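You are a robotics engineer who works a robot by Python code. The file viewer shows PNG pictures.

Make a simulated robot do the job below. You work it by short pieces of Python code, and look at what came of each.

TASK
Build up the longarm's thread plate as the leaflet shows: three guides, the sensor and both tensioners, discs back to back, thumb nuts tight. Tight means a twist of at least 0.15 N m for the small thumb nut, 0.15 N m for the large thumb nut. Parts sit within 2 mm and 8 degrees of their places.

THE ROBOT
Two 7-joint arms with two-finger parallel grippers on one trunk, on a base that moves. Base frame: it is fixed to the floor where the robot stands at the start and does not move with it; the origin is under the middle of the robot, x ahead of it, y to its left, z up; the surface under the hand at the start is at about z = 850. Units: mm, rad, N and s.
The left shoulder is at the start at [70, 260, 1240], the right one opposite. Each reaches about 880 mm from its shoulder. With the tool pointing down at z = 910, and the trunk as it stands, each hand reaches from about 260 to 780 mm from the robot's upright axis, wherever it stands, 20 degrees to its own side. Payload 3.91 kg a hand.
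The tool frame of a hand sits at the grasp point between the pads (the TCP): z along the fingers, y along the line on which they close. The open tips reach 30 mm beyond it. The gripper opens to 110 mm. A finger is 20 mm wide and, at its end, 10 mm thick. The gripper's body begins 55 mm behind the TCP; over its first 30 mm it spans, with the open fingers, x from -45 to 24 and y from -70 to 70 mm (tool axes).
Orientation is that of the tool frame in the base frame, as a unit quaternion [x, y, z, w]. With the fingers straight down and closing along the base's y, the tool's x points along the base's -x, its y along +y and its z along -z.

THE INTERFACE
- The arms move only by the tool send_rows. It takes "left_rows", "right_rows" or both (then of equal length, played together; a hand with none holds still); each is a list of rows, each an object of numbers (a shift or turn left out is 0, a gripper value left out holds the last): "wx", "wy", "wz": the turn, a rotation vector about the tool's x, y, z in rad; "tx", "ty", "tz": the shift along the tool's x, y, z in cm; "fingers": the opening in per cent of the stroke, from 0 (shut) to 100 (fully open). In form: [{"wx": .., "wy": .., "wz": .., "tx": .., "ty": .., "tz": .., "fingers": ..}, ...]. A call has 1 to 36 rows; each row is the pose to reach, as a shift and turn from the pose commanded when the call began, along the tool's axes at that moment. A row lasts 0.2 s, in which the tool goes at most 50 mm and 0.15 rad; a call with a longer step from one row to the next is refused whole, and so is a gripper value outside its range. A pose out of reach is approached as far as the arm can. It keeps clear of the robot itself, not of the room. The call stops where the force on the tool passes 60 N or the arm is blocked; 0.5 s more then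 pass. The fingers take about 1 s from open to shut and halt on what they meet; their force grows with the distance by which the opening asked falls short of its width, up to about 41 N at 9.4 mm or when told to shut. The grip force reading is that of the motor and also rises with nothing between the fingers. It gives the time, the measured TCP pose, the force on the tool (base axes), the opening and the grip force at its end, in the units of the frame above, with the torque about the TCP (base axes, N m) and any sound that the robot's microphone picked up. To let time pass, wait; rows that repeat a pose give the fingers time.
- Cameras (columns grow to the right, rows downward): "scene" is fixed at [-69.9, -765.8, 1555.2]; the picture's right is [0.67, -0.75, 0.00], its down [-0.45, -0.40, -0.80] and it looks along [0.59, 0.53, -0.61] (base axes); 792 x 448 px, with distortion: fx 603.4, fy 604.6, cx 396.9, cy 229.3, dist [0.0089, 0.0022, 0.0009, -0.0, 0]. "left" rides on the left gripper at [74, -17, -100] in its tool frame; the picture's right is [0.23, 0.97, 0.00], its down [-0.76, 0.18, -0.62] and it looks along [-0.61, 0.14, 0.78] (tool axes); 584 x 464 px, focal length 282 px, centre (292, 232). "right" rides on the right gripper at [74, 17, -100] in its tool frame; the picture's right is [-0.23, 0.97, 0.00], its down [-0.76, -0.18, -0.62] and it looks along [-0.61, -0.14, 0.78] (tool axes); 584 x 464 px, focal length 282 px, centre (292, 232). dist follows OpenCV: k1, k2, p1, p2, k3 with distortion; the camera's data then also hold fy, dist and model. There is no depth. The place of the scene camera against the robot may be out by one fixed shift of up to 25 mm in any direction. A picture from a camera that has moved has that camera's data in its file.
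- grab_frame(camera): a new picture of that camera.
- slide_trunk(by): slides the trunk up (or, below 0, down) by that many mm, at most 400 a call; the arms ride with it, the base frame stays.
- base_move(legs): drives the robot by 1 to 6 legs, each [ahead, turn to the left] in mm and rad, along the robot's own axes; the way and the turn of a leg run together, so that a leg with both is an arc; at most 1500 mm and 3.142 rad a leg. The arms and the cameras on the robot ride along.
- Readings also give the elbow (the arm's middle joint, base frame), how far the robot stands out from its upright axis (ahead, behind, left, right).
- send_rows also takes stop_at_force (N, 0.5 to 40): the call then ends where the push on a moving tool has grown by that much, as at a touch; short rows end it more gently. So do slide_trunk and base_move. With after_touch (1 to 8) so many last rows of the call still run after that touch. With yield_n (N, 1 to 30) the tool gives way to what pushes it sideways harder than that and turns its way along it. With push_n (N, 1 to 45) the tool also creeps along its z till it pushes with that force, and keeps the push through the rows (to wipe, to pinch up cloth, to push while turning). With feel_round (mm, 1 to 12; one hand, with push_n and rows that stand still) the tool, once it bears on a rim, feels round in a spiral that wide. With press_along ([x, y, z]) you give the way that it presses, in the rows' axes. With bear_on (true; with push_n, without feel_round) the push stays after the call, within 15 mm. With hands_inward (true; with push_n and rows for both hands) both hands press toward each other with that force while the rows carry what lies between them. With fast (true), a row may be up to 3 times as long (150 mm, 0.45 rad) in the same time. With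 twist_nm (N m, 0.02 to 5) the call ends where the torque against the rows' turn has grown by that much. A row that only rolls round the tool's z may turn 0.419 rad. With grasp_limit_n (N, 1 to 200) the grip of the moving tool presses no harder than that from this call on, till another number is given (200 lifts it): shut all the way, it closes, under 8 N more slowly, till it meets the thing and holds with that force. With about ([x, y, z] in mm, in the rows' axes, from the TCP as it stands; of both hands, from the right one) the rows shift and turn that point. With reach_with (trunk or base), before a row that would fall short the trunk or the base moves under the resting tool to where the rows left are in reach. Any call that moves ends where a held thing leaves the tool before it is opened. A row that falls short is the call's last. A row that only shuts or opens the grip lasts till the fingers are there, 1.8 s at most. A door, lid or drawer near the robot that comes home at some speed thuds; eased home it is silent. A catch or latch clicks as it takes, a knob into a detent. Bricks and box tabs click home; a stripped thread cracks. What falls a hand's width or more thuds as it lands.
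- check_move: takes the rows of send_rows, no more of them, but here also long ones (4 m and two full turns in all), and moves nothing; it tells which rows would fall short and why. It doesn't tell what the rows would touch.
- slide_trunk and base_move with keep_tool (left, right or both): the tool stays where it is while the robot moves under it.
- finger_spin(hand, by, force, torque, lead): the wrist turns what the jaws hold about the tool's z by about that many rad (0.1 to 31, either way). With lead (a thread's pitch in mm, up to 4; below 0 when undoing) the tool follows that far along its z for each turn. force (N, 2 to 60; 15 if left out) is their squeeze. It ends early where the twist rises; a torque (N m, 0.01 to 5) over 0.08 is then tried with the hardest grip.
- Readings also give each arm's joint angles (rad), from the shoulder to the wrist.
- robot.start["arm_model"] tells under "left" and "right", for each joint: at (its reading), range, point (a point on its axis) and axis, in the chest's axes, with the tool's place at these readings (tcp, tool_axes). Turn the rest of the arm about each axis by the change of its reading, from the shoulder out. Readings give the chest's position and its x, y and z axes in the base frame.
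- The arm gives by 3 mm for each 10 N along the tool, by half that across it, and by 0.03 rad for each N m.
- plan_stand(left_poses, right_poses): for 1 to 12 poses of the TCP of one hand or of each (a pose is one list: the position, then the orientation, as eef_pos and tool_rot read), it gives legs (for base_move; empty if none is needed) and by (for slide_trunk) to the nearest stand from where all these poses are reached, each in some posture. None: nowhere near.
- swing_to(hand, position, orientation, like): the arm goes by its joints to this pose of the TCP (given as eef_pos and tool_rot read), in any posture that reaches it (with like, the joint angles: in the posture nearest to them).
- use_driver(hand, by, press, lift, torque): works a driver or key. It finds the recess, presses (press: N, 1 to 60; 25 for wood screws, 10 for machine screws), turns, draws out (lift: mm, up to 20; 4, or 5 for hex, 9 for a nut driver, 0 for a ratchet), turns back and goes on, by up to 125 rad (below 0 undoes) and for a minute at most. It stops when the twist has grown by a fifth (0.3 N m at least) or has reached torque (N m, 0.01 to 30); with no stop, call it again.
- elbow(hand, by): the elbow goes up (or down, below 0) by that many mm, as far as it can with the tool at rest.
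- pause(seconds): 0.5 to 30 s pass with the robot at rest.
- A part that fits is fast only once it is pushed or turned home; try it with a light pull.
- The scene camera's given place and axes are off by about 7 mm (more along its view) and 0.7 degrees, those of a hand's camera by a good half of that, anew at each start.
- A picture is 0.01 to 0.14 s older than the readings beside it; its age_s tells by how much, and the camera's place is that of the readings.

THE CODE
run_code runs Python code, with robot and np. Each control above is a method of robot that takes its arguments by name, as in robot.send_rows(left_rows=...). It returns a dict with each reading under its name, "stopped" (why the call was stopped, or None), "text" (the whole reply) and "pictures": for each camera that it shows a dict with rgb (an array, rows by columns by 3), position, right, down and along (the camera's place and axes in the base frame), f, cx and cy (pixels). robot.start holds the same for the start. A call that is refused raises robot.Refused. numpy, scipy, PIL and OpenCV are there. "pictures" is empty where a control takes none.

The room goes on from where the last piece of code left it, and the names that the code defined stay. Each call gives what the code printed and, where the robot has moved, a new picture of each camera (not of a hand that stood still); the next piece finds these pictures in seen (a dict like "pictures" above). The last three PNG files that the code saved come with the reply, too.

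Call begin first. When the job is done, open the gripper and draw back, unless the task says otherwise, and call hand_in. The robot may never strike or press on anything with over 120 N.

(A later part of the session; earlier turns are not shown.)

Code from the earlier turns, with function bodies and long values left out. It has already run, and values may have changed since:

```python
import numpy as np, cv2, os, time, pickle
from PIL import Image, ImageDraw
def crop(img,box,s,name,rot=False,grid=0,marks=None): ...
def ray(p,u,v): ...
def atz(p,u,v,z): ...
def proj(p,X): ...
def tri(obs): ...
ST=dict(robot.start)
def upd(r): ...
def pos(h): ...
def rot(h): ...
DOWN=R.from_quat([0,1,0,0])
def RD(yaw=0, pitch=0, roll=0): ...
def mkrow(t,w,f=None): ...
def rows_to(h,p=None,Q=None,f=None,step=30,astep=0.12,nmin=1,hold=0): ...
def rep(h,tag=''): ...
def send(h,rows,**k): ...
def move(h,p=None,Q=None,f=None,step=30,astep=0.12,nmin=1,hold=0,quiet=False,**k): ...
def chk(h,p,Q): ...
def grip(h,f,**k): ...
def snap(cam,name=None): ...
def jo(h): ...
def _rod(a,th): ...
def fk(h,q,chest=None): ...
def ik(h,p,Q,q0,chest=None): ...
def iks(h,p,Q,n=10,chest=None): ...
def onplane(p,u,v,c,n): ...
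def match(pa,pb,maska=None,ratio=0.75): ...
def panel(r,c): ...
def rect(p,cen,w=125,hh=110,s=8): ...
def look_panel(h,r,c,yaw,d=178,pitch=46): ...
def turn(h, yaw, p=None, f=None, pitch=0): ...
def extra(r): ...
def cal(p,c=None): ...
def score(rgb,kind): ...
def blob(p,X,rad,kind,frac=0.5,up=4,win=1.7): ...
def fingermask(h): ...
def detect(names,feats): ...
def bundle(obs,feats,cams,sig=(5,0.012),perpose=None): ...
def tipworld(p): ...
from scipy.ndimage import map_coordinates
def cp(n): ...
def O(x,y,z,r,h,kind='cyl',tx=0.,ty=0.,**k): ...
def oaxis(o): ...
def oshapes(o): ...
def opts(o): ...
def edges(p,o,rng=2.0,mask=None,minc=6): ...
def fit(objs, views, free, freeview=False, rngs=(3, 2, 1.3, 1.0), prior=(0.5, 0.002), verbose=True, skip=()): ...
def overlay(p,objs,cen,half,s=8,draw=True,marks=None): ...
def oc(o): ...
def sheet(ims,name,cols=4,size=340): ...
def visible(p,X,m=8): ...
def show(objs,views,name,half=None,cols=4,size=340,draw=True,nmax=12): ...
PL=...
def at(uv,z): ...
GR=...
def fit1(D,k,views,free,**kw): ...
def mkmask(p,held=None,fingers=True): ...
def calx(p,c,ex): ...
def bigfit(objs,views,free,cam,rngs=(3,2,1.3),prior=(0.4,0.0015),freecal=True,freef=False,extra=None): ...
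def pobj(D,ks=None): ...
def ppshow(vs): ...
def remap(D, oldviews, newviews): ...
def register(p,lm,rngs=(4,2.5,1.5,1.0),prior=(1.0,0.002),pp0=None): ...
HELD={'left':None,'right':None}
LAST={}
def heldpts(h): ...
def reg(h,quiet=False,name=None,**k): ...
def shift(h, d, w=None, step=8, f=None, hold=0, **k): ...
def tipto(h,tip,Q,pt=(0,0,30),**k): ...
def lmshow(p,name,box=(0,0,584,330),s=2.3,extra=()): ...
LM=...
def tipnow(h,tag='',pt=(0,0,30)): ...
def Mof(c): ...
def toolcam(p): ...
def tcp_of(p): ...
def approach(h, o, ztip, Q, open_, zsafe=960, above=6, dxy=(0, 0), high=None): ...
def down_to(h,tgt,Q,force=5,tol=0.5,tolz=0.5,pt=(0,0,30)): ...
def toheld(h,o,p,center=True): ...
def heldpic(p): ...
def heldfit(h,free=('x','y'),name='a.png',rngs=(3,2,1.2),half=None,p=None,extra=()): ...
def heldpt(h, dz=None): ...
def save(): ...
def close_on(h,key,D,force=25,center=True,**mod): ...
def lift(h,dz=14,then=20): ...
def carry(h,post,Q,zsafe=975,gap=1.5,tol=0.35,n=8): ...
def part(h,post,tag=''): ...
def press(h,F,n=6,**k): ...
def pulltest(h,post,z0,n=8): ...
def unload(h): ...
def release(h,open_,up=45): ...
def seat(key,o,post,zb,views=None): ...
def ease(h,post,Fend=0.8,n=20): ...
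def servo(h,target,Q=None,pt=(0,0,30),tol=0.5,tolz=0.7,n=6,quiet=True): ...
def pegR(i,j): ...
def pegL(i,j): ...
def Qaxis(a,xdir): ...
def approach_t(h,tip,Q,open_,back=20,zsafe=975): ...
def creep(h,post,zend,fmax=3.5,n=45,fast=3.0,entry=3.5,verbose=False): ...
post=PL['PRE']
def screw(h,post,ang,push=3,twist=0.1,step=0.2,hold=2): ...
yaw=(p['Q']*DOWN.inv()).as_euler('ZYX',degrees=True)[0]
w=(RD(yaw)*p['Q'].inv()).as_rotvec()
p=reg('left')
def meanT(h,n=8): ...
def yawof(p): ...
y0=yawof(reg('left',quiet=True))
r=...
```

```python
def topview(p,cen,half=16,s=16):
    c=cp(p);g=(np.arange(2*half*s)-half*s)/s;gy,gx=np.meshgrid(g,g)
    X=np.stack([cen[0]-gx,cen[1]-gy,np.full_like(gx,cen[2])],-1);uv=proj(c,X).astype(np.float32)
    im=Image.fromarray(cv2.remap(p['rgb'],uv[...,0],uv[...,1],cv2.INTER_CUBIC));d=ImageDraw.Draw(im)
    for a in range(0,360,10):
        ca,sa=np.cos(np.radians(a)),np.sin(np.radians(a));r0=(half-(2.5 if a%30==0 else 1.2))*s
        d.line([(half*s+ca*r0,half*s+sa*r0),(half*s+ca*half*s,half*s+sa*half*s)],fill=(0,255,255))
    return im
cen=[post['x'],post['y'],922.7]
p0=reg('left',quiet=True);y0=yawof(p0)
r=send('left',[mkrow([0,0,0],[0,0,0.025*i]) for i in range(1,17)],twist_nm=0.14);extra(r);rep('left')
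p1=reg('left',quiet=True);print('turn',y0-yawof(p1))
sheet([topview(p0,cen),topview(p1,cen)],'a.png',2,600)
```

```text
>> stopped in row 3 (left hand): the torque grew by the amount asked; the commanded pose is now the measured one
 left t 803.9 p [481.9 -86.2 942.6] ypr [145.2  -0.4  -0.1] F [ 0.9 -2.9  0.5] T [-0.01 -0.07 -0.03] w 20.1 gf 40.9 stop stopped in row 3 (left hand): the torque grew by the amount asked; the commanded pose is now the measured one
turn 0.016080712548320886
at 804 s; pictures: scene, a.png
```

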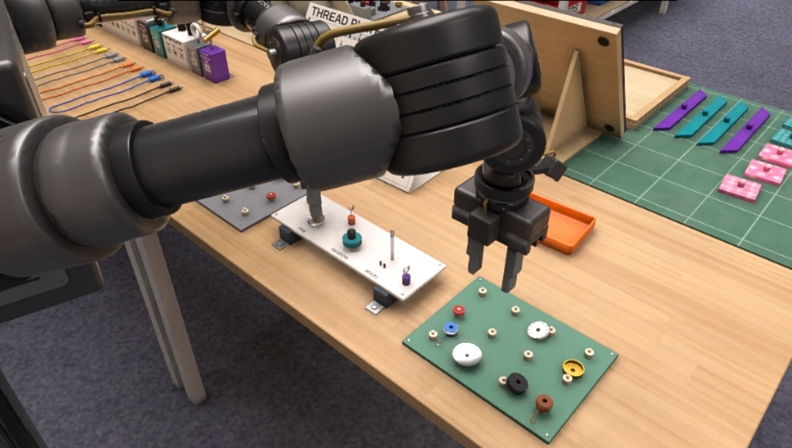

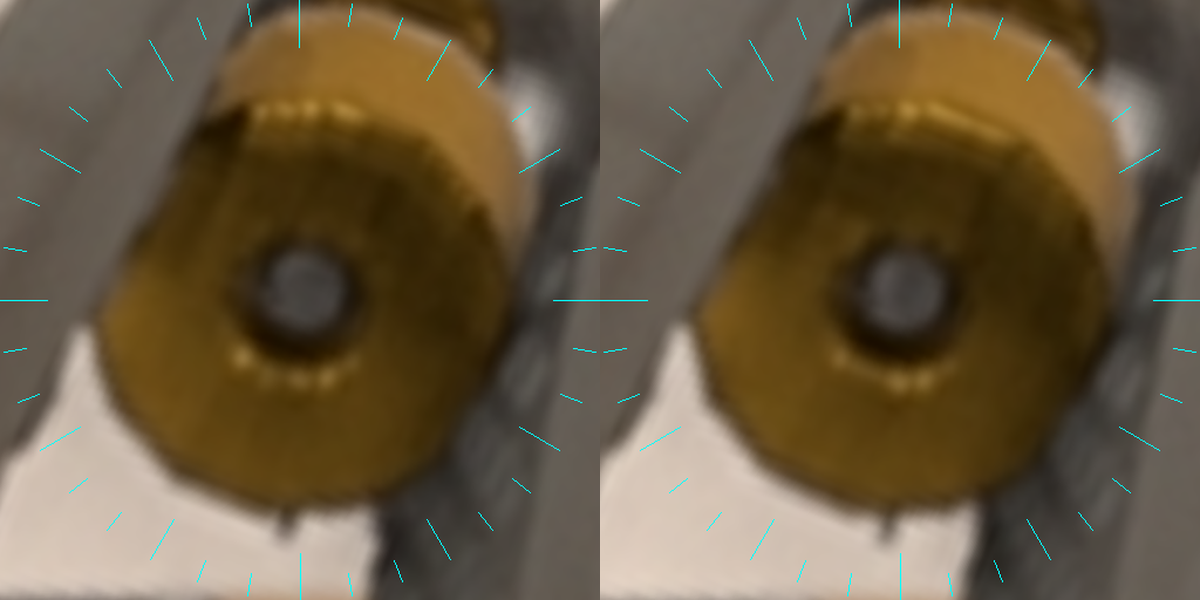

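```python
p0=reg('left',quiet=True);y0=yawof(p0)
r=send('left',[mkrow([0,0,0],[0,0,0.02*i]) for i in range(1,21)],twist_nm=0.2);extra(r);rep('left')
p1=reg('left',quiet=True);print('turn',y0-yawof(p1))
sheet([topview(p0,cen),topview(p1,cen)],'a.png',2,600)
```

```text
>> stopped in row 3 (left hand): the torque grew by the amount asked; the commanded pose is now the measured one
 left t 804.9 p [481.9 -86.2 942.6] ypr [144.4  -0.4   0. ] F [ 2.  -1.3  0.6] T [-0.01 -0.01 -0.04] w 20.1 gf 40.9 stop stopped in row 3 (left hand): the torque grew by the amount asked; the commanded pose is now the measured one
turn 0.014135241993664671
at 805 s; pictures: scene, a.png
```

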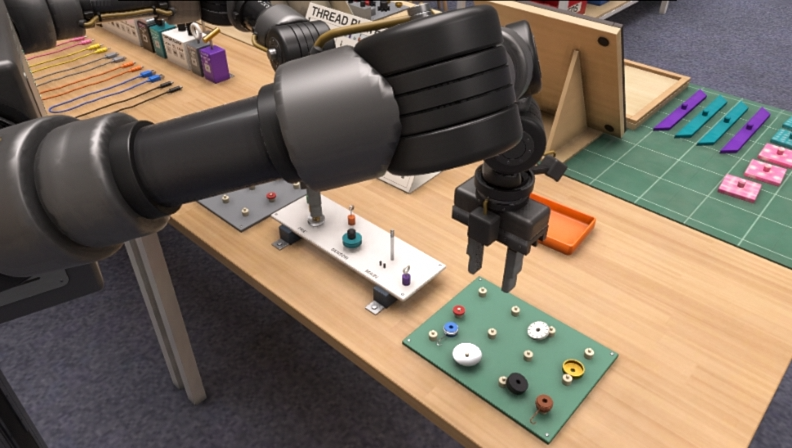

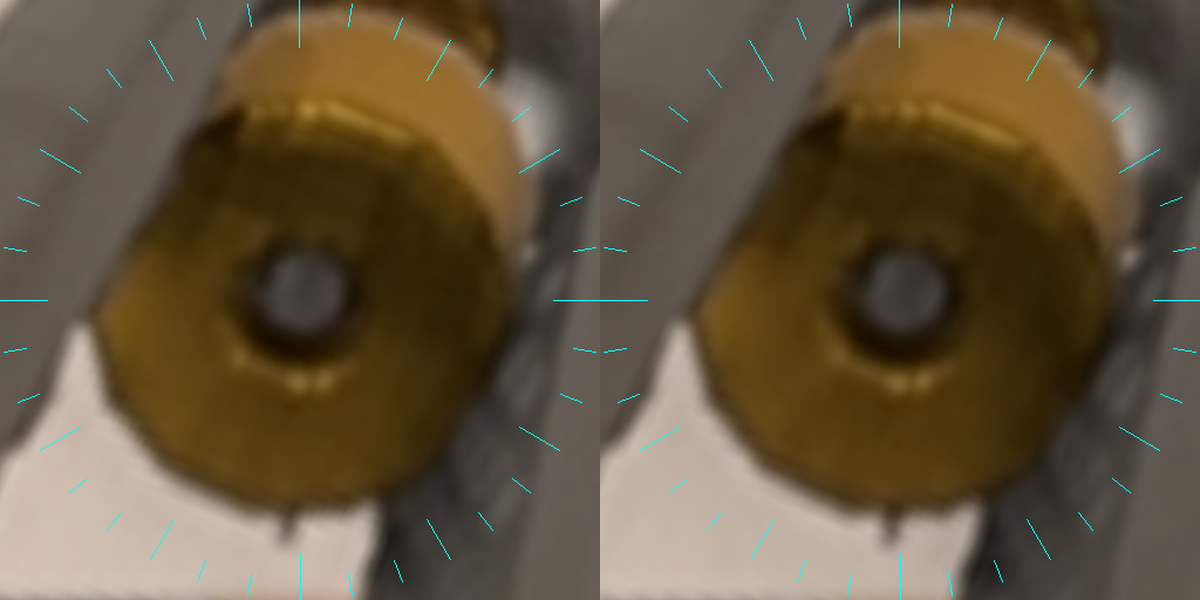

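```python
def phase(p,cen,r0=11,half=3):
    c=cp(p);th=np.radians(np.arange(0,360,1.5));rr=np.arange(r0-1.6,r0+1.6,0.05)
    X=np.array(cen)+np.stack([np.cos(th)[:,None]*rr,np.sin(th)[:,None]*rr,0*th[:,None]*rr],-1);uv=proj(c,X)
    V=np.stack([map_coordinates(p['rgb'][...,k].astype(float),[uv[...,1],uv[...,0]],order=3) for k in range(3)],-1)
    G=np.linalg.norm(V[:,8:]-V[:,:-8],axis=2);W=np.maximum(0,G-0.7*G.max(1,keepdims=True));re=(W*rr[4:-4]).sum(1)/W.sum(1)
    cd=c['position'][:2]-cen[:2];ca=np.arctan2(cd[1],cd[0]);ok=np.cos(th-ca)<-0.15
    out=[]
    for N in(10,12,14,16,18,20):
        A=np.c_[np.ones(len(th)),np.cos(th),np.sin(th),np.cos(2*th),np.sin(2*th),np.cos(N*th),np.sin(N*th)][ok];x=np.linalg.lstsq(A,re[ok],rcond=None)[0]
        out.append((N,round(np.hypot(*x[-2:]),3),round(np.degrees(np.arctan2(x[-1],x[-2]))/N,1)))
    return max(out,key=lambda t:t[1])
send('left',[mkrow([0,0,0],[0,0,0],36)]*2);pA=reg('left',quiet=True);print(phase(pA,cen),np.degrees(yawof(pA)))
r=send('left',[mkrow([0,0,0],[0,0,0],0)]*2,grasp_limit_n=200);extra(r)
for j in range(8):
    y0=yawof(reg('left',quiet=True));T0=ST['left_wrist_torque'][2]
    r=send('left',[mkrow([0,0,0],[0,0,0.02*i]) for i in range(1,13)],twist_nm=0.2)
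    print(j,T0,r['stopped'] and r['stopped'][:18],'turn %.4f'%(y0-yawof(reg('left',quiet=True))),ST['left_wrist_torque'][2],[l for l in r['text'].split('\n') if 'heard' in l])
    if 'heard' in r['text']: break
send('left',[mkrow([0,0,0],[0,0,0],36)]*2);pB=reg('left',quiet=True);print(phase(pB,cen),np.degrees(yawof(pB)))
sheet([topview(pA,cen),topview(pB,cen)],'a.png',2,600)
```

```text
(12, np.float64(0.09), np.float64(-3.3)) 144.3829205652581
0 0.01 stopped in row 3 ( turn 0.0104 -0.08 []
1 -0.08 stopped in row 3 ( turn 0.0093 -0.03 []
2 -0.03 stopped in row 3 ( turn 0.0089 0.01 []
3 0.01 stopped in row 3 ( turn 0.0143 -0.08 []
4 -0.08 stopped in row 3 ( turn 0.0157 -0.05 []
5 -0.05 stopped in row 3 ( turn 0.0056 -0.04 []
6 -0.04 stopped in row 3 ( turn 0.0121 -0.01 []
7 -0.01 stopped in row 3 ( turn 0.0105 0.02 []
(14, np.float64(0.085), np.float64(9.0)) 139.49535759197244
at 816 s; pictures: scene, left, a.png
```

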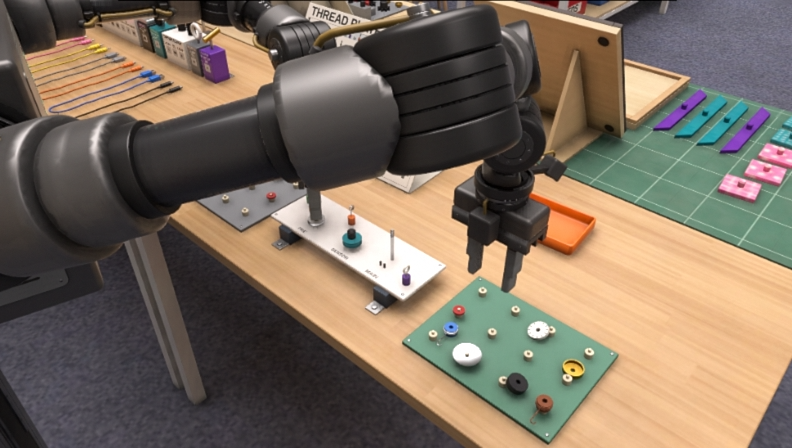

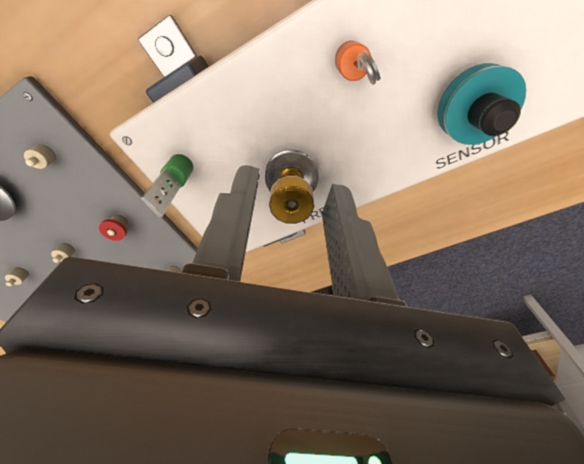

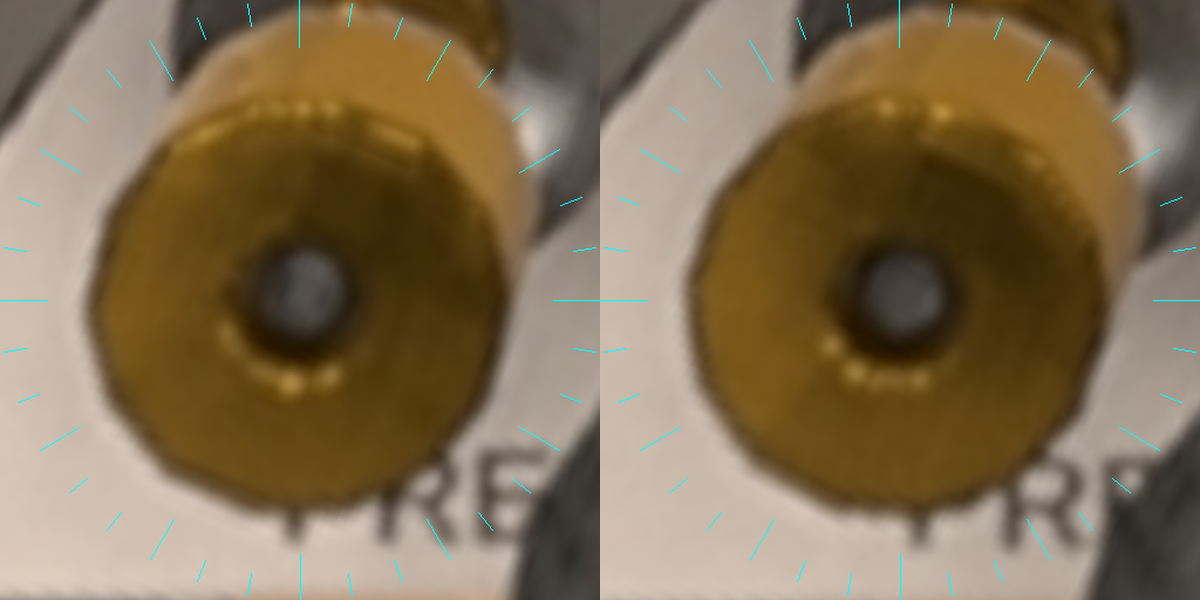

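```python
def tzs(h,n=3):
    T=[ST[h+'_wrist_torque'][2]]
    for i in range(n): T.append(upd(robot.pause(seconds=0.5))[h+'_wrist_torque'][2])
    return np.array(T)
def heard(r): return [l for l in r['text'].split('\n') if 'heard' in l]
def twist(h,ang,rate,lim,n=3,hold=0):
    y0=yawof(reg(h,quiet=True));T0=ST[h+'_wrist_torque'][2];m=int(np.ceil(abs(ang)/rate))
    r=send(h,[mkrow([0,0,0],[0,0,ang*i/m]) for i in list(range(1,m+1))+[m]*hold],twist_nm=lim);T=tzs(h,n)
    p=reg(h,quiet=True);d=(y0-yawof(p)+np.pi)%(2*np.pi)-np.pi;ANG[0]+=d
    print('ask %.3f rate %.3f lim %.2f T0 %.2f -> %s turn %.4f sum %.3f'%(ang,rate,lim,T0,r['stopped'][:17] if r['stopped'] else 'ran',d,ANG[0]),'T',T,'Fz',ST[h+'_wrist_force'][2],heard(r));return r
ANG=[0.]
r=send('left',[mkrow([0,0,0],[0,0,0],0)]*2,grasp_limit_n=200);extra(r);print(tzs('left'))
for j in range(8): twist('left',-0.06,0.02,0.25)
```

```text
[-0.02  0.02  0.01  0.  ]
ask -0.060 rate 0.020 lim 0.25 T0 0.00 -> ran turn -0.0610 sum -0.061 T [-0.11 -0.04 -0.07 -0.01] Fz 0.8 []
ask -0.060 rate 0.020 lim 0.25 T0 -0.01 -> ran turn -0.0590 sum -0.120 T [-0.16 -0.02 -0.04  0.  ] Fz 0.1 []
ask -0.060 rate 0.020 lim 0.25 T0 0.00 -> ran turn -0.0581 sum -0.178 T [-0.11 -0.03 -0.06 -0.01] Fz 0.9 []
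ask -0.060 rate 0.020 lim 0.25 T0 -0.01 -> ran turn -0.0568 sum -0.235 T [-0.12 -0.06 -0.03 -0.06] Fz 0.2 []
ask -0.060 rate 0.020 lim 0.25 T0 -0.06 -> ran turn -0.0643 sum -0.299 T [ 0.   -0.04 -0.03 -0.01] Fz -1.9 []
ask -0.060 rate 0.020 lim 0.25 T0 -0.01 -> ran turn -0.0581 sum -0.357 T [-0.05 -0.06 -0.05 -0.01] Fz 0.6 []
ask -0.060 rate 0.020 lim 0.25 T0 -0.01 -> ran turn -0.0623 sum -0.420 T [-0.1  -0.02 -0.04  0.  ] Fz 0.0 []
ask -0.060 rate 0.020 lim 0.25 T0 0.00 -> ran turn -0.0604 sum -0.480 T [-0.12 -0.03 -0.05 -0.02] Fz -2.9 []
at 841 s; pictures: scene, left
```

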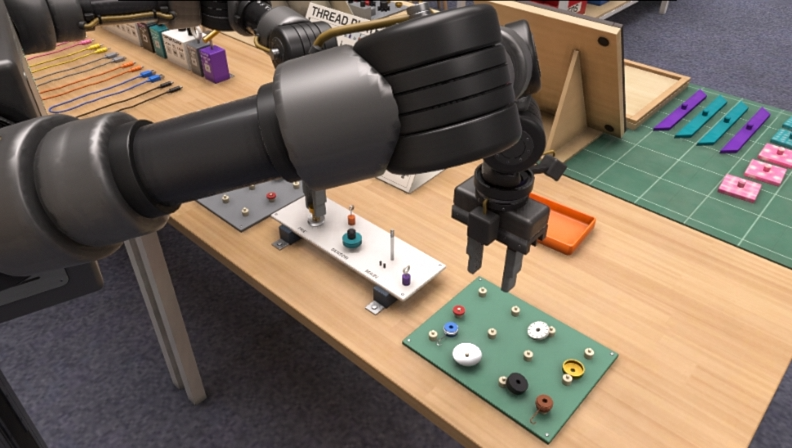

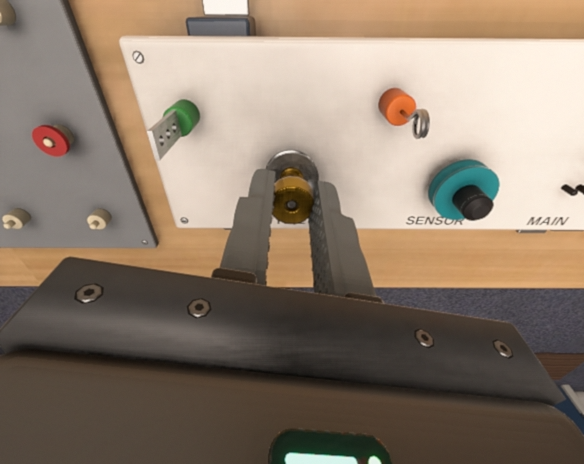

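```python
for lim in(0.08,0.12,0.16,0.2): 
    r=twist('left',0.1,0.02,lim,n=1)
    if not r['stopped']: break
for lim in(0.12,0.16,0.2,0.25): 
    r=twist('left',0.2,0.07,lim,n=1)
    if not r['stopped']: break
twist('left',-1.0,0.07,0.3,n=1)
for lim in(0.08,0.12,0.16,0.2): 
    r=twist('left',0.1,0.02,lim,n=1)
    if not r['stopped']: break
for lim in(0.08,0.12,0.16,0.2): 
    r=twist('left',0.2,0.07,lim,n=1)
    if not r['stopped']: break
print(jo('left'))
```

```text
ask 0.100 rate 0.020 lim 0.08 T0 -0.02 -> stopped in row 2  turn 0.0047 sum -0.475 T [-0.06 -0.04] Fz 0.6 []
ask 0.100 rate 0.020 lim 0.12 T0 -0.04 -> stopped in row 2  turn 0.0092 sum -0.466 T [-0.05 -0.04] Fz 0.3 []
ask 0.100 rate 0.020 lim 0.16 T0 -0.04 -> stopped in row 3  turn 0.0081 sum -0.458 T [-0.09 -0.02] Fz 0.6 []
ask 0.100 rate 0.020 lim 0.20 T0 -0.02 -> stopped in row 3  turn 0.0170 sum -0.441 T [-0.04 -0.05] Fz 2.1 []
ask 0.200 rate 0.070 lim 0.12 T0 -0.05 -> stopped in row 2  turn 0.0106 sum -0.430 T [-0.04  0.  ] Fz 0.0 []
ask 0.200 rate 0.070 lim 0.16 T0 0.00 -> stopped in row 2  turn 0.0190 sum -0.411 T [-0.05 -0.04] Fz 0.2 []
ask 0.200 rate 0.070 lim 0.20 T0 -0.04 -> stopped in row 2  turn 0.0265 sum -0.385 T [-0.05 -0.01] Fz 0.5 []
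ask 0.200 rate 0.070 lim 0.25 T0 -0.01 -> stopped in row 3  turn 0.0509 sum -0.334 T [-0.06 -0.07] Fz 1.1 []
ask -1.000 rate 0.070 lim 0.30 T0 -0.07 -> ran turn -1.0003 sum -1.334 T [-0.07 -0.03] Fz 0.3 []
ask 0.100 rate 0.020 lim 0.08 T0 -0.03 -> stopped in row 3  turn 0.0056 sum -1.329 T [ 0.01 -0.05] Fz 0.3 []
ask 0.100 rate 0.020 lim 0.12 T0 -0.05 -> stopped in row 3  turn 0.0116 sum -1.317 T [-0.06 -0.03] Fz 0.3 []
ask 0.100 rate 0.020 lim 0.16 T0 -0.03 -> stopped in row 3  turn 0.0276 sum -1.289 T [ 0.03 -0.02] Fz 0.2 []
ask 0.100 rate 0.020 lim 0.20 T0 -0.02 -> ran turn 0.1006 sum -1.189 T [0.1  0.05] Fz -0.3 []
ask 0.200 rate 0.070 lim 0.08 T0 0.05 -> stopped in row 2  turn 0.0143 sum -1.174 T [-0.06 -0.05] Fz 0.0 []
ask 0.200 rate 0.070 lim 0.12 T0 -0.05 -> stopped in row 2  turn 0.0275 sum -1.147 T [-0.04  0.  ] Fz 0.7 []
ask 0.200 rate 0.070 lim 0.16 T0 0.00 -> stopped in row 3  turn 0.0441 sum -1.103 T [-0.09 -0.03] Fz 0.6 []
ask 0.200 rate 0.070 lim 0.20 T0 -0.03 -> stopped in row 3  turn 0.1537 sum -0.949 T [-0.07 -0.01] Fz 0.4 []
[ 1.52  0.15 -1.7   1.67 -1.44 -0.06  0.48]
at 868 s; pictures: scene, left
```

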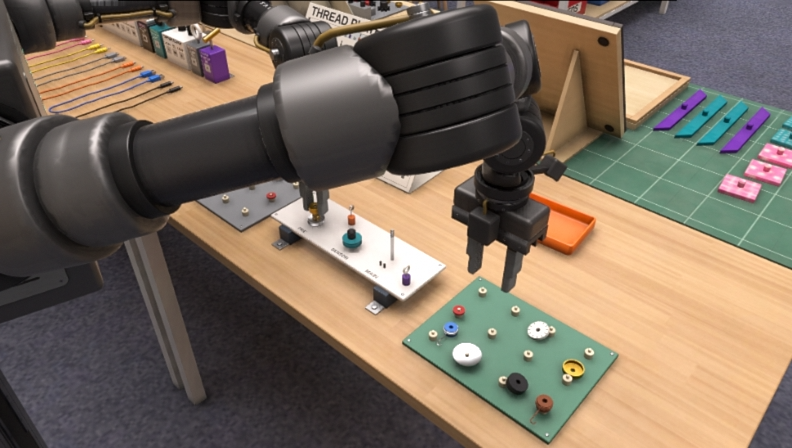

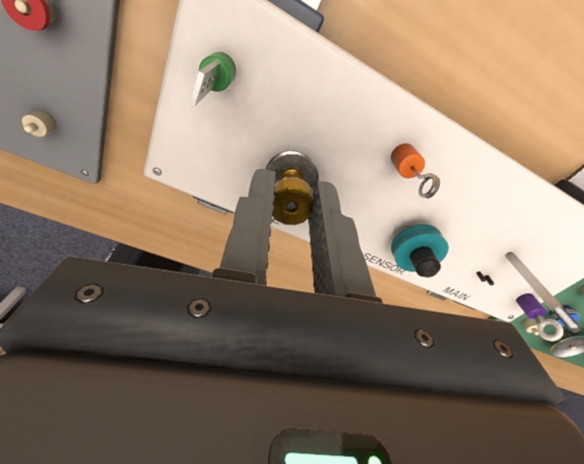

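```python
for j in range(4):
    if ANG[0]>-0.03: break
    twist('left',min(0.5,-ANG[0]),0.05,0.33,n=1)
twist('left',0.1,0.03,0.2,n=1)
part('left',post)
```

```text
ask 0.500 rate 0.050 lim 0.33 T0 -0.01 -> ran turn 0.4965 sum -0.453 T [0.06 0.08] Fz 1.6 []
ask 0.453 rate 0.050 lim 0.33 T0 0.08 -> ran turn 0.4543 sum 0.002 T [0.18 0.11] Fz 3.1 []
ask 0.100 rate 0.030 lim 0.20 T0 0.11 -> stopped in row 3  turn 0.0258 sum 0.027 T [0.   0.02] Fz -0.7 []
 off [ 1.17 -1.18] bottom z 906.13 (below top 15.80) F [-0.2  0.4 -0.7] w 20.3 med 0.28 10
at 879 s; pictures: scene, left
```

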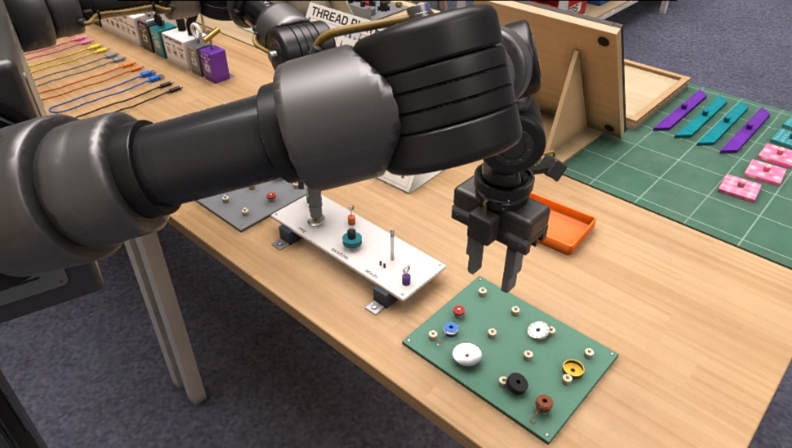

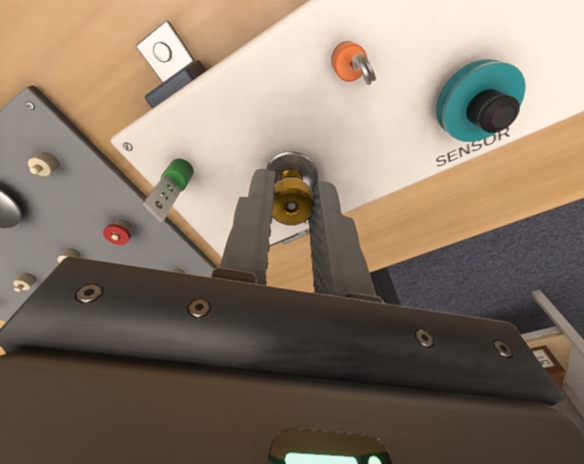

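```python
release('left',38,45)
p=reg('left');lmshow(p,'b.png',box=(150,50,450,250),s=4)
LM['snut']=O(post['x'],post['y'],922.6,11.0,9.0);LM.pop('sdisc2',None)
shift('left',[0,0,30],step=15);turn('left',180,[500,200,1020]);save()
o=GR['blue']
vs=['gr0','gr1','gr2','gr3','gr4','gr5','gr7','gr8','gr9','gr10','gr11']
def planeview(p,cen,half=24,s=8):
    c=cp(p);g=(np.arange(2*half*s)-half*s)/s;gy,gx=np.meshgrid(g,g)
    X=np.stack([cen[0]-gx,cen[1]-gy,np.full_like(gx,cen[2])],-1);uv=proj(c,X).astype(np.float32)
    return cv2.remap(c['rgb'],uv[...,0],uv[...,1],cv2.INTER_CUBIC)
ims=[]
for z in (860,861.5,863,864.5,866,867.5):
    A=np.mean([planeview(v,[o['x']-14,o['y'],z],26,10).astype(float) for v in ['gr1','gr2','gr3','gr4','gr7','gr9','gr10','gr11']],0)
    ims.append(Image.fromarray(np.clip(A*1.2,0,255).astype(np.uint8)))
sheet(ims,'a.png',3,450)
```

```text
reg tip [482.9  -87.66 955.6 ] corr [-0.3  -1.86  0.7 ] tilt [ 0.   -0.05] med 0.31 n 576 13
 left t 886.3 p [ 498.5  199.6 1022.3] ypr [-179.9    0.     0.2] F [ 0.6  0.2 -0.4] T [-0.02  0.02  0.03] w 38.5 gf 0.0 stop None
at 886 s; pictures: scene, left, b.png, a.png
```

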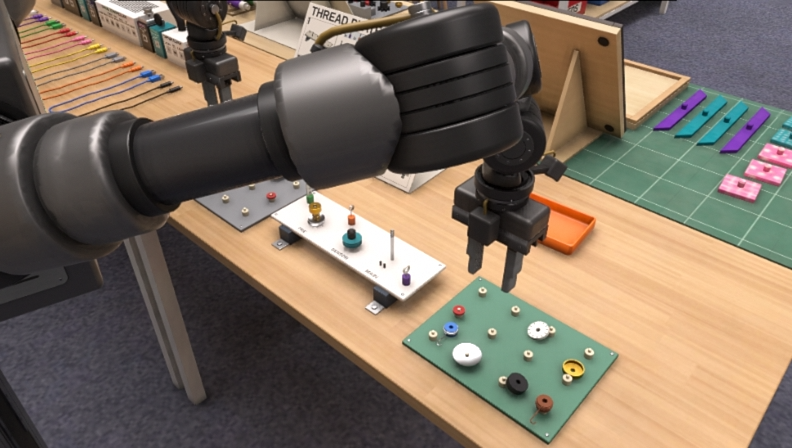

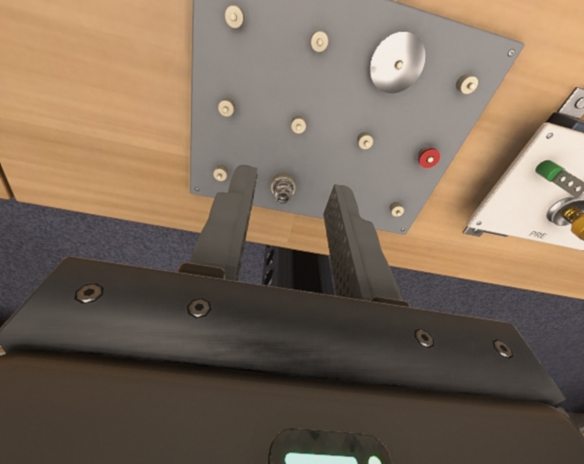

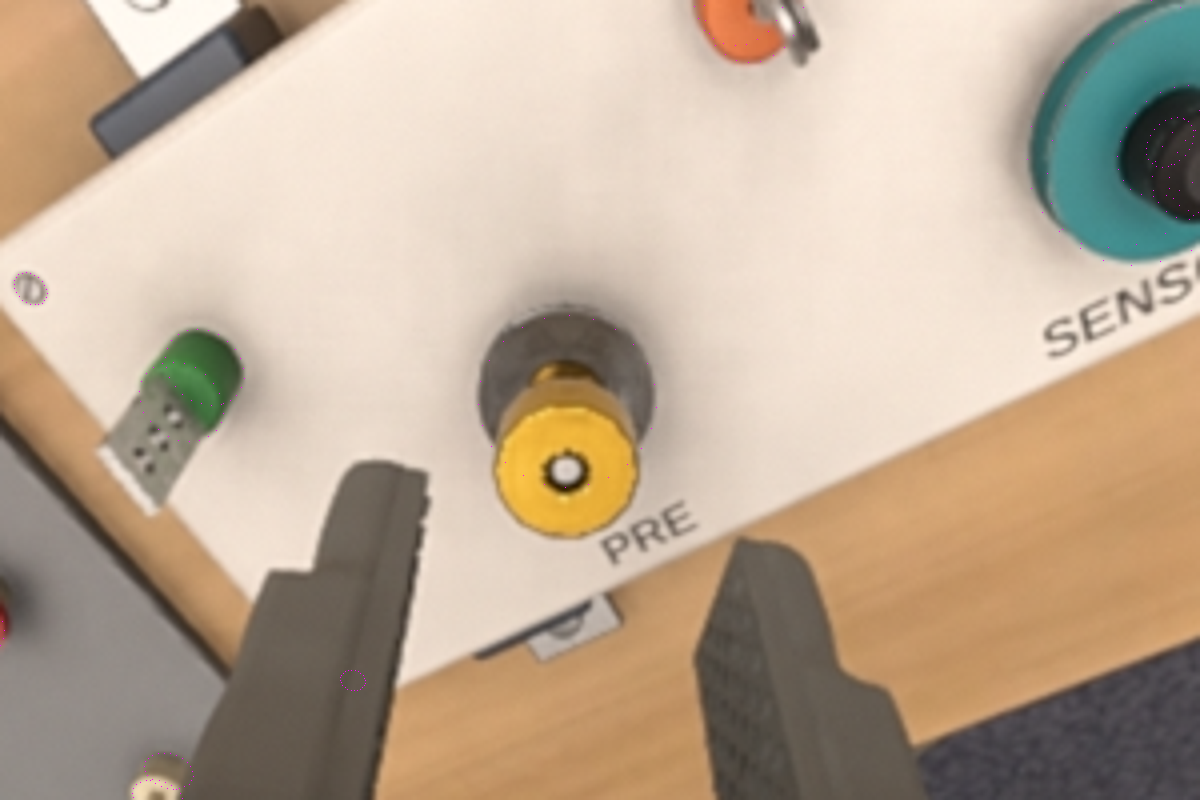

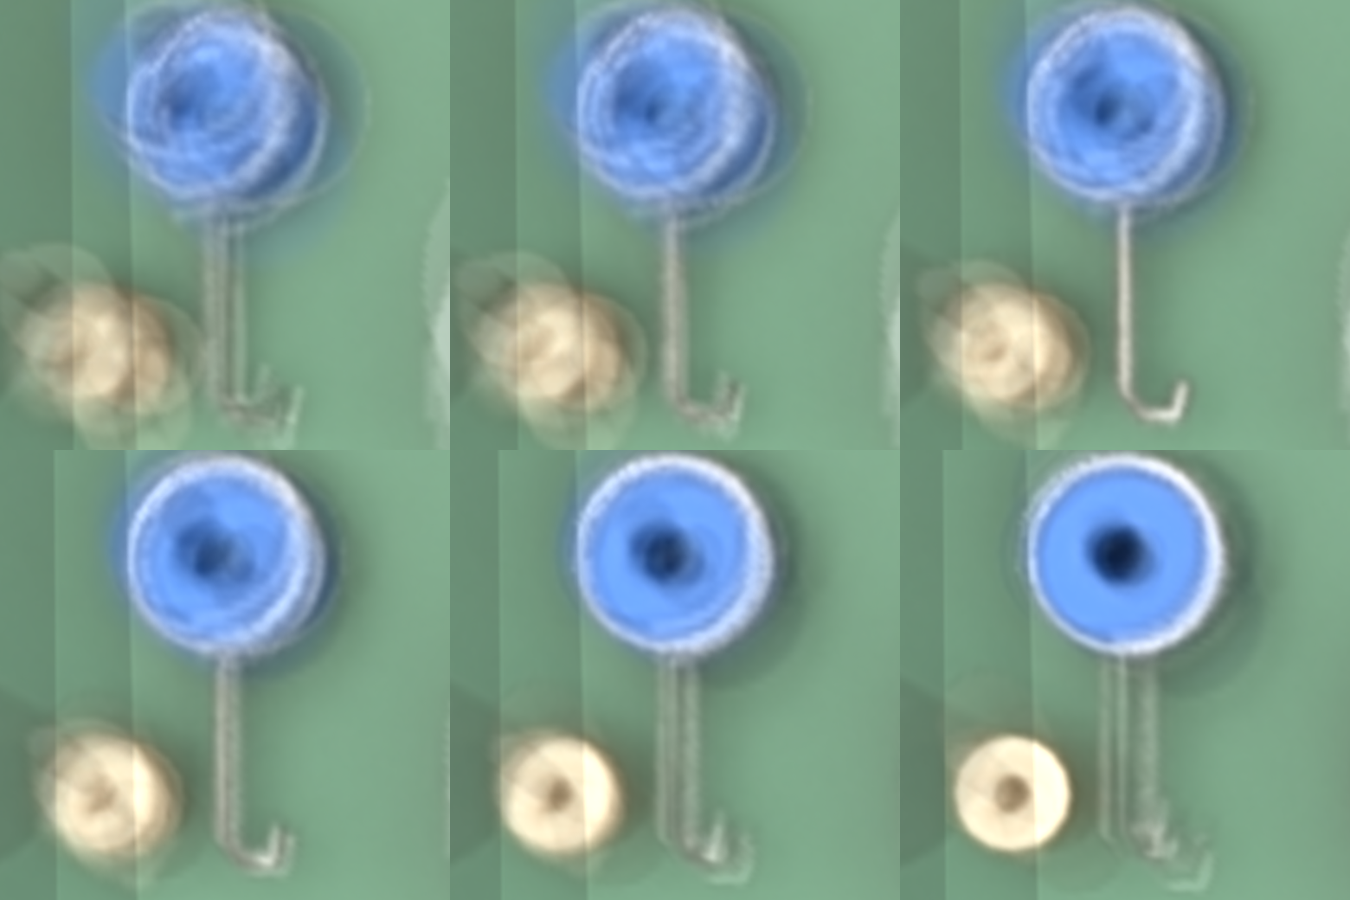

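```python
GR['blue']=O(455.28,-418.09,870.0,10.1,12.0,rh=3.35);o=GR['blue'];Qg=RD(180)
approach('right',o,861,Qg,34,zsafe=975,high=884)
p=down_to('right',[o['x'],o['y'],861.3],Qg)
lmshow(LAST['right'],'b.png',extra=[o])
if p is not None:
    close_on('right','blue',GR,22)
    lift('right',16,25)
    H=HELD['right'];D={'t':dict(H,kind='ring',h=0)};q=heldpic(snap('right'));fit(D,[q],{'t':['x','y']},rngs=(1.5,1));H.update(x=D['t']['x'],y=D['t']['y'])
    ax_=[[H['x']+d,H['y'],H['z']-7] for d in (15,24,33)]
    sheet([overlay(q,[H],oc(H)+[10,0,-6],30,draw=False),overlay(q,[H],oc(H)+[10,0,-6],30,marks=ax_)],'a.png',2,650);print(heldpt('right'))
```

```text
right t 887.6 p [ 455.7 -418.3 1005.4] ypr [179.9   0.1   0.3] F [-0.4  0.6 -0.7] T [-0.05  0.02  0.03] w 34.0 gf 0.1 stop None
  servo 3 err [-0.01  0.27  0.32] ang [-0.18  0.1   0.24] med 0.16 n 543 12
  servo 4 err [-0.2   0.29  0.28] ang [-0.15  0.06  0.26] med 0.18 n 395 10
closed right t 895.5 p [ 455.4 -418.6  892. ] ypr [-180.    -0.    -0.1] F [ 0.7 -0.2  0.7] T [ 0.02  0.03 -0.03] w 22.2 gf 19.4 stop None
reg tip [ 455.12 -418.96  861.53] corr [-0.28 -0.42 -0.47] tilt [-0.    0.17] med 0.17 n 370 9
held as grasped {'x': np.float64(-0.16), 'y': np.float64(-0.9), 'z': np.float64(-21.53), 'tx': np.float64(0.0), 'ty': np.float64(-0.0)}
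lifted right t 897.3 p [ 456.4 -416.2  908. ] ypr [-180.    -0.    -0.1] F [ 0.7 -0.1 -0.5] T [ 0.   -0.03  0.02] w 22.2 gf 19.8 stop None
t       x=0.00 y=0.14 | n 68 med|r| 0.22
[-0.    0.14 33.53]
at 899 s; pictures: scene, right, b.png, a.png
```

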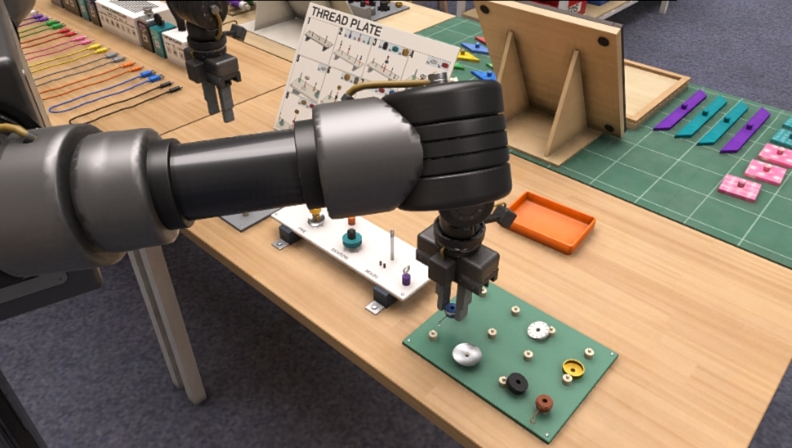

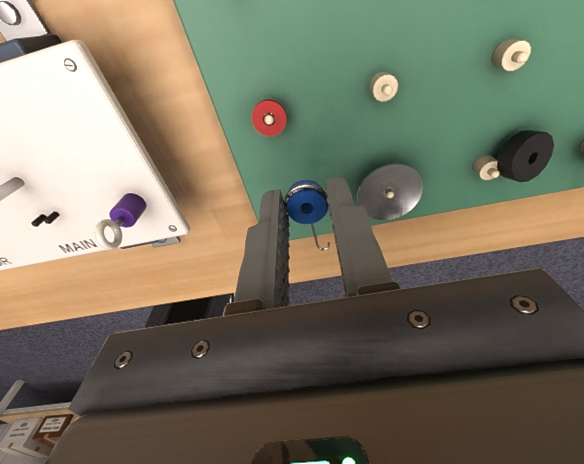

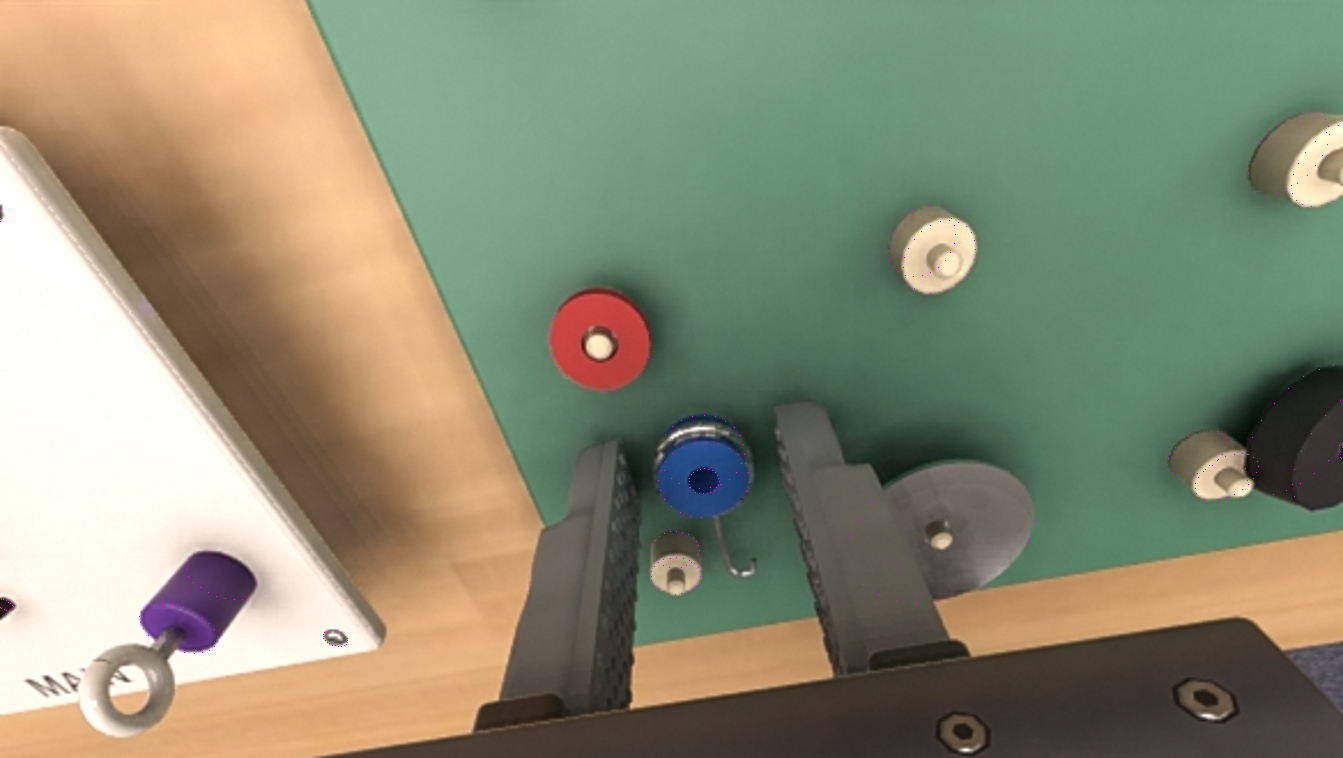

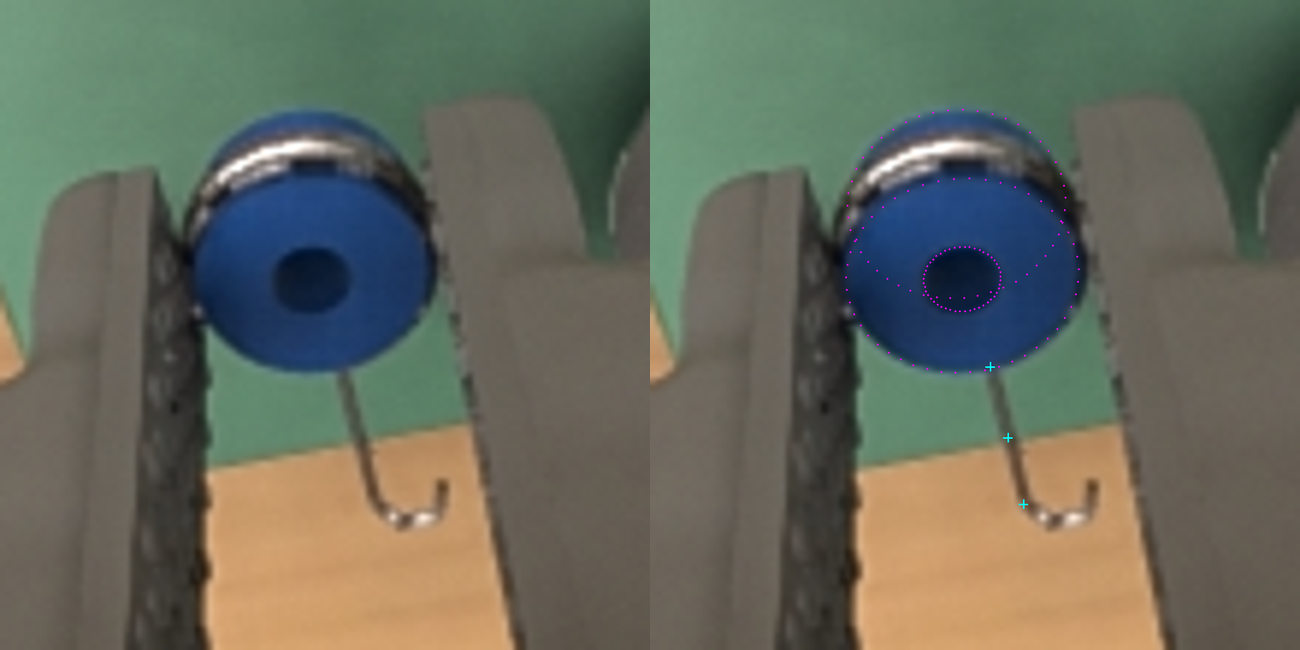

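```python
HELD['right'].update(tx=0.,ty=0.)
post=PL['MAIN']
carry('right',post,RD(179.7),zsafe=980)
ok=creep('right',post,893.5,fast=4);print(ok)
p=LAST['right'];print(np.degrees(yawof(p)))
sheet([overlay(p,[],[post['x']-14,post['y'],895],28,draw=False),Image.fromarray(planeview(p,[post['x']-20,post['y'],897],22,14))],'a.png',2,650)
```

```text
right t 901.9 p [ 494.1 -257.  1013.1] ypr [-180.    -0.    -0.1] F [-0.2  0.5  0. ] T [-0.01  0.01  0.  ] w 22.2 gf 19.5 stop None
  servo 1 err [-0.56 -0.2   0.65] ang [-0.11  0.    0.21] med 0.22 n 650 16
  servo 8 err [ 0.3   0.11 -0.51] ang [-0.13 -0.01  0.2 ] med 0.20 n 618 16
0 off [-0.56  0.87] bottom z 951.26 (below top -0.55) F [-0.5  0.5 -0.5] w 22.2 med 0.19 15
1 off [-0.34  0.91] bottom z 951.73 (below top -1.02) F [ 0.5 -0.3 -0.2] w 22.2 med 0.21 15
2 off [0.56 0.23] bottom z 951.60 (below top -0.89) F [-0.1  0.2  0.2] w 22.2 med 0.21 15
3 off [0.58 0.33] bottom z 950.33 (below top 0.38) F [ 0.  -0.4 -0.7] w 22.2 med 0.21 15
4 off [-0.31 -0.11] bottom z 949.99 (below top 0.73) F [ 0.2 -0.5  1.1] w 22.2 med 0.21 15
5 off [-0.26 -0.18] bottom z 948.76 (below top 1.95) F [ 0.4 -0.2  0.6] w 22.2 med 0.22 14
6 off [-0.15 -0.14] bottom z 948.70 (below top 2.01) F [ 0.4 -0.4 -1. ] w 22.2 med 0.19 15
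7 off [ 0.17 -0.1 ] bottom z 947.50 (below top 3.22) F [-0.5  0.  -0.3] w 22.2 med 0.21 14
8 off [-0.24 -0.6 ] bottom z 946.17 (below top 4.55) F [ 0.1  0.  -0.1] w 22.2 med 0.21 14
9 off [-0.1  -0.11] bottom z 942.06 (below top 8.65) F [-0.1 -0.3 -1.3] w 22.2 med 0.20 14
10 off [-0.57 -0.17] bottom z 936.74 (below top 13.97) F [ 0.  -1.2  0.3] w 22.2 med 0.19 14
11 off [-0.07  0.02] bottom z 933.87 (below top 16.84) F [ 0.2 -1.  -0.7] w 22.2 med 0.21 14
12 off [0.49 0.29] bottom z 930.19 (below top 20.53) F [-0.6 -0.8 -0.9] w 22.2 med 0.21 14
13 off [-0.51  0.5 ] bottom z 926.81 (below top 23.90) F [ 0.3 -0.8  0.3] w 22.2 med 0.19 14
14 off [-0.38  0.07] bottom z 922.71 (below top 28.00) F [ 0.2  0.  -0.3] w 22.2 med 0.20 13
15 off [-0.52 -0.43] bottom z 918.22 (below top 32.49) F [1.1 0.  0.5] w 22.2 med 0.20 12
16 off [-0.06 -0.52] bottom z 914.29 (below top 36.42) F [ 0.2  0.  -0.4] w 22.2 med 0.21 12
17 off [ 0.48 -0.41] bottom z 910.39 (below top 40.32) F [ 0.1  0.  -0.6] w 22.2 med 0.21 12
18 off [0.5  0.43] bottom z 906.88 (below top 43.83) F [-1.2 -1.9  0.9] w 22.2 med 0.21 12
19 off [0.49 0.46] bottom z 902.54 (below top 48.17) F [-0.6 -0.1  0.1] w 22.2 med 0.21 13
20 off [0.49 0.45] bottom z 897.40 (below top 53.31) F [-0.4  0.   0.4] w 22.2 med 0.21 12
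21 off [ 0.66 -0.03] bottom z 896.47 (below top 54.24) F [-0.6  0.4  0.2] w 22.2 med 0.21 11
22 off [ 0.67 -0.03] bottom z 894.76 (below top 55.95) F [-1.1  0.  -0.4] w 22.2 med 0.23 11
23 off [-0.53  0.29] bottom z 893.62 (below top 57.10) F [-1.  -0.5  0. ] w 22.2 med 0.20 13
True
179.53744777813327
at 924 s; pictures: scene, right, a.png
```

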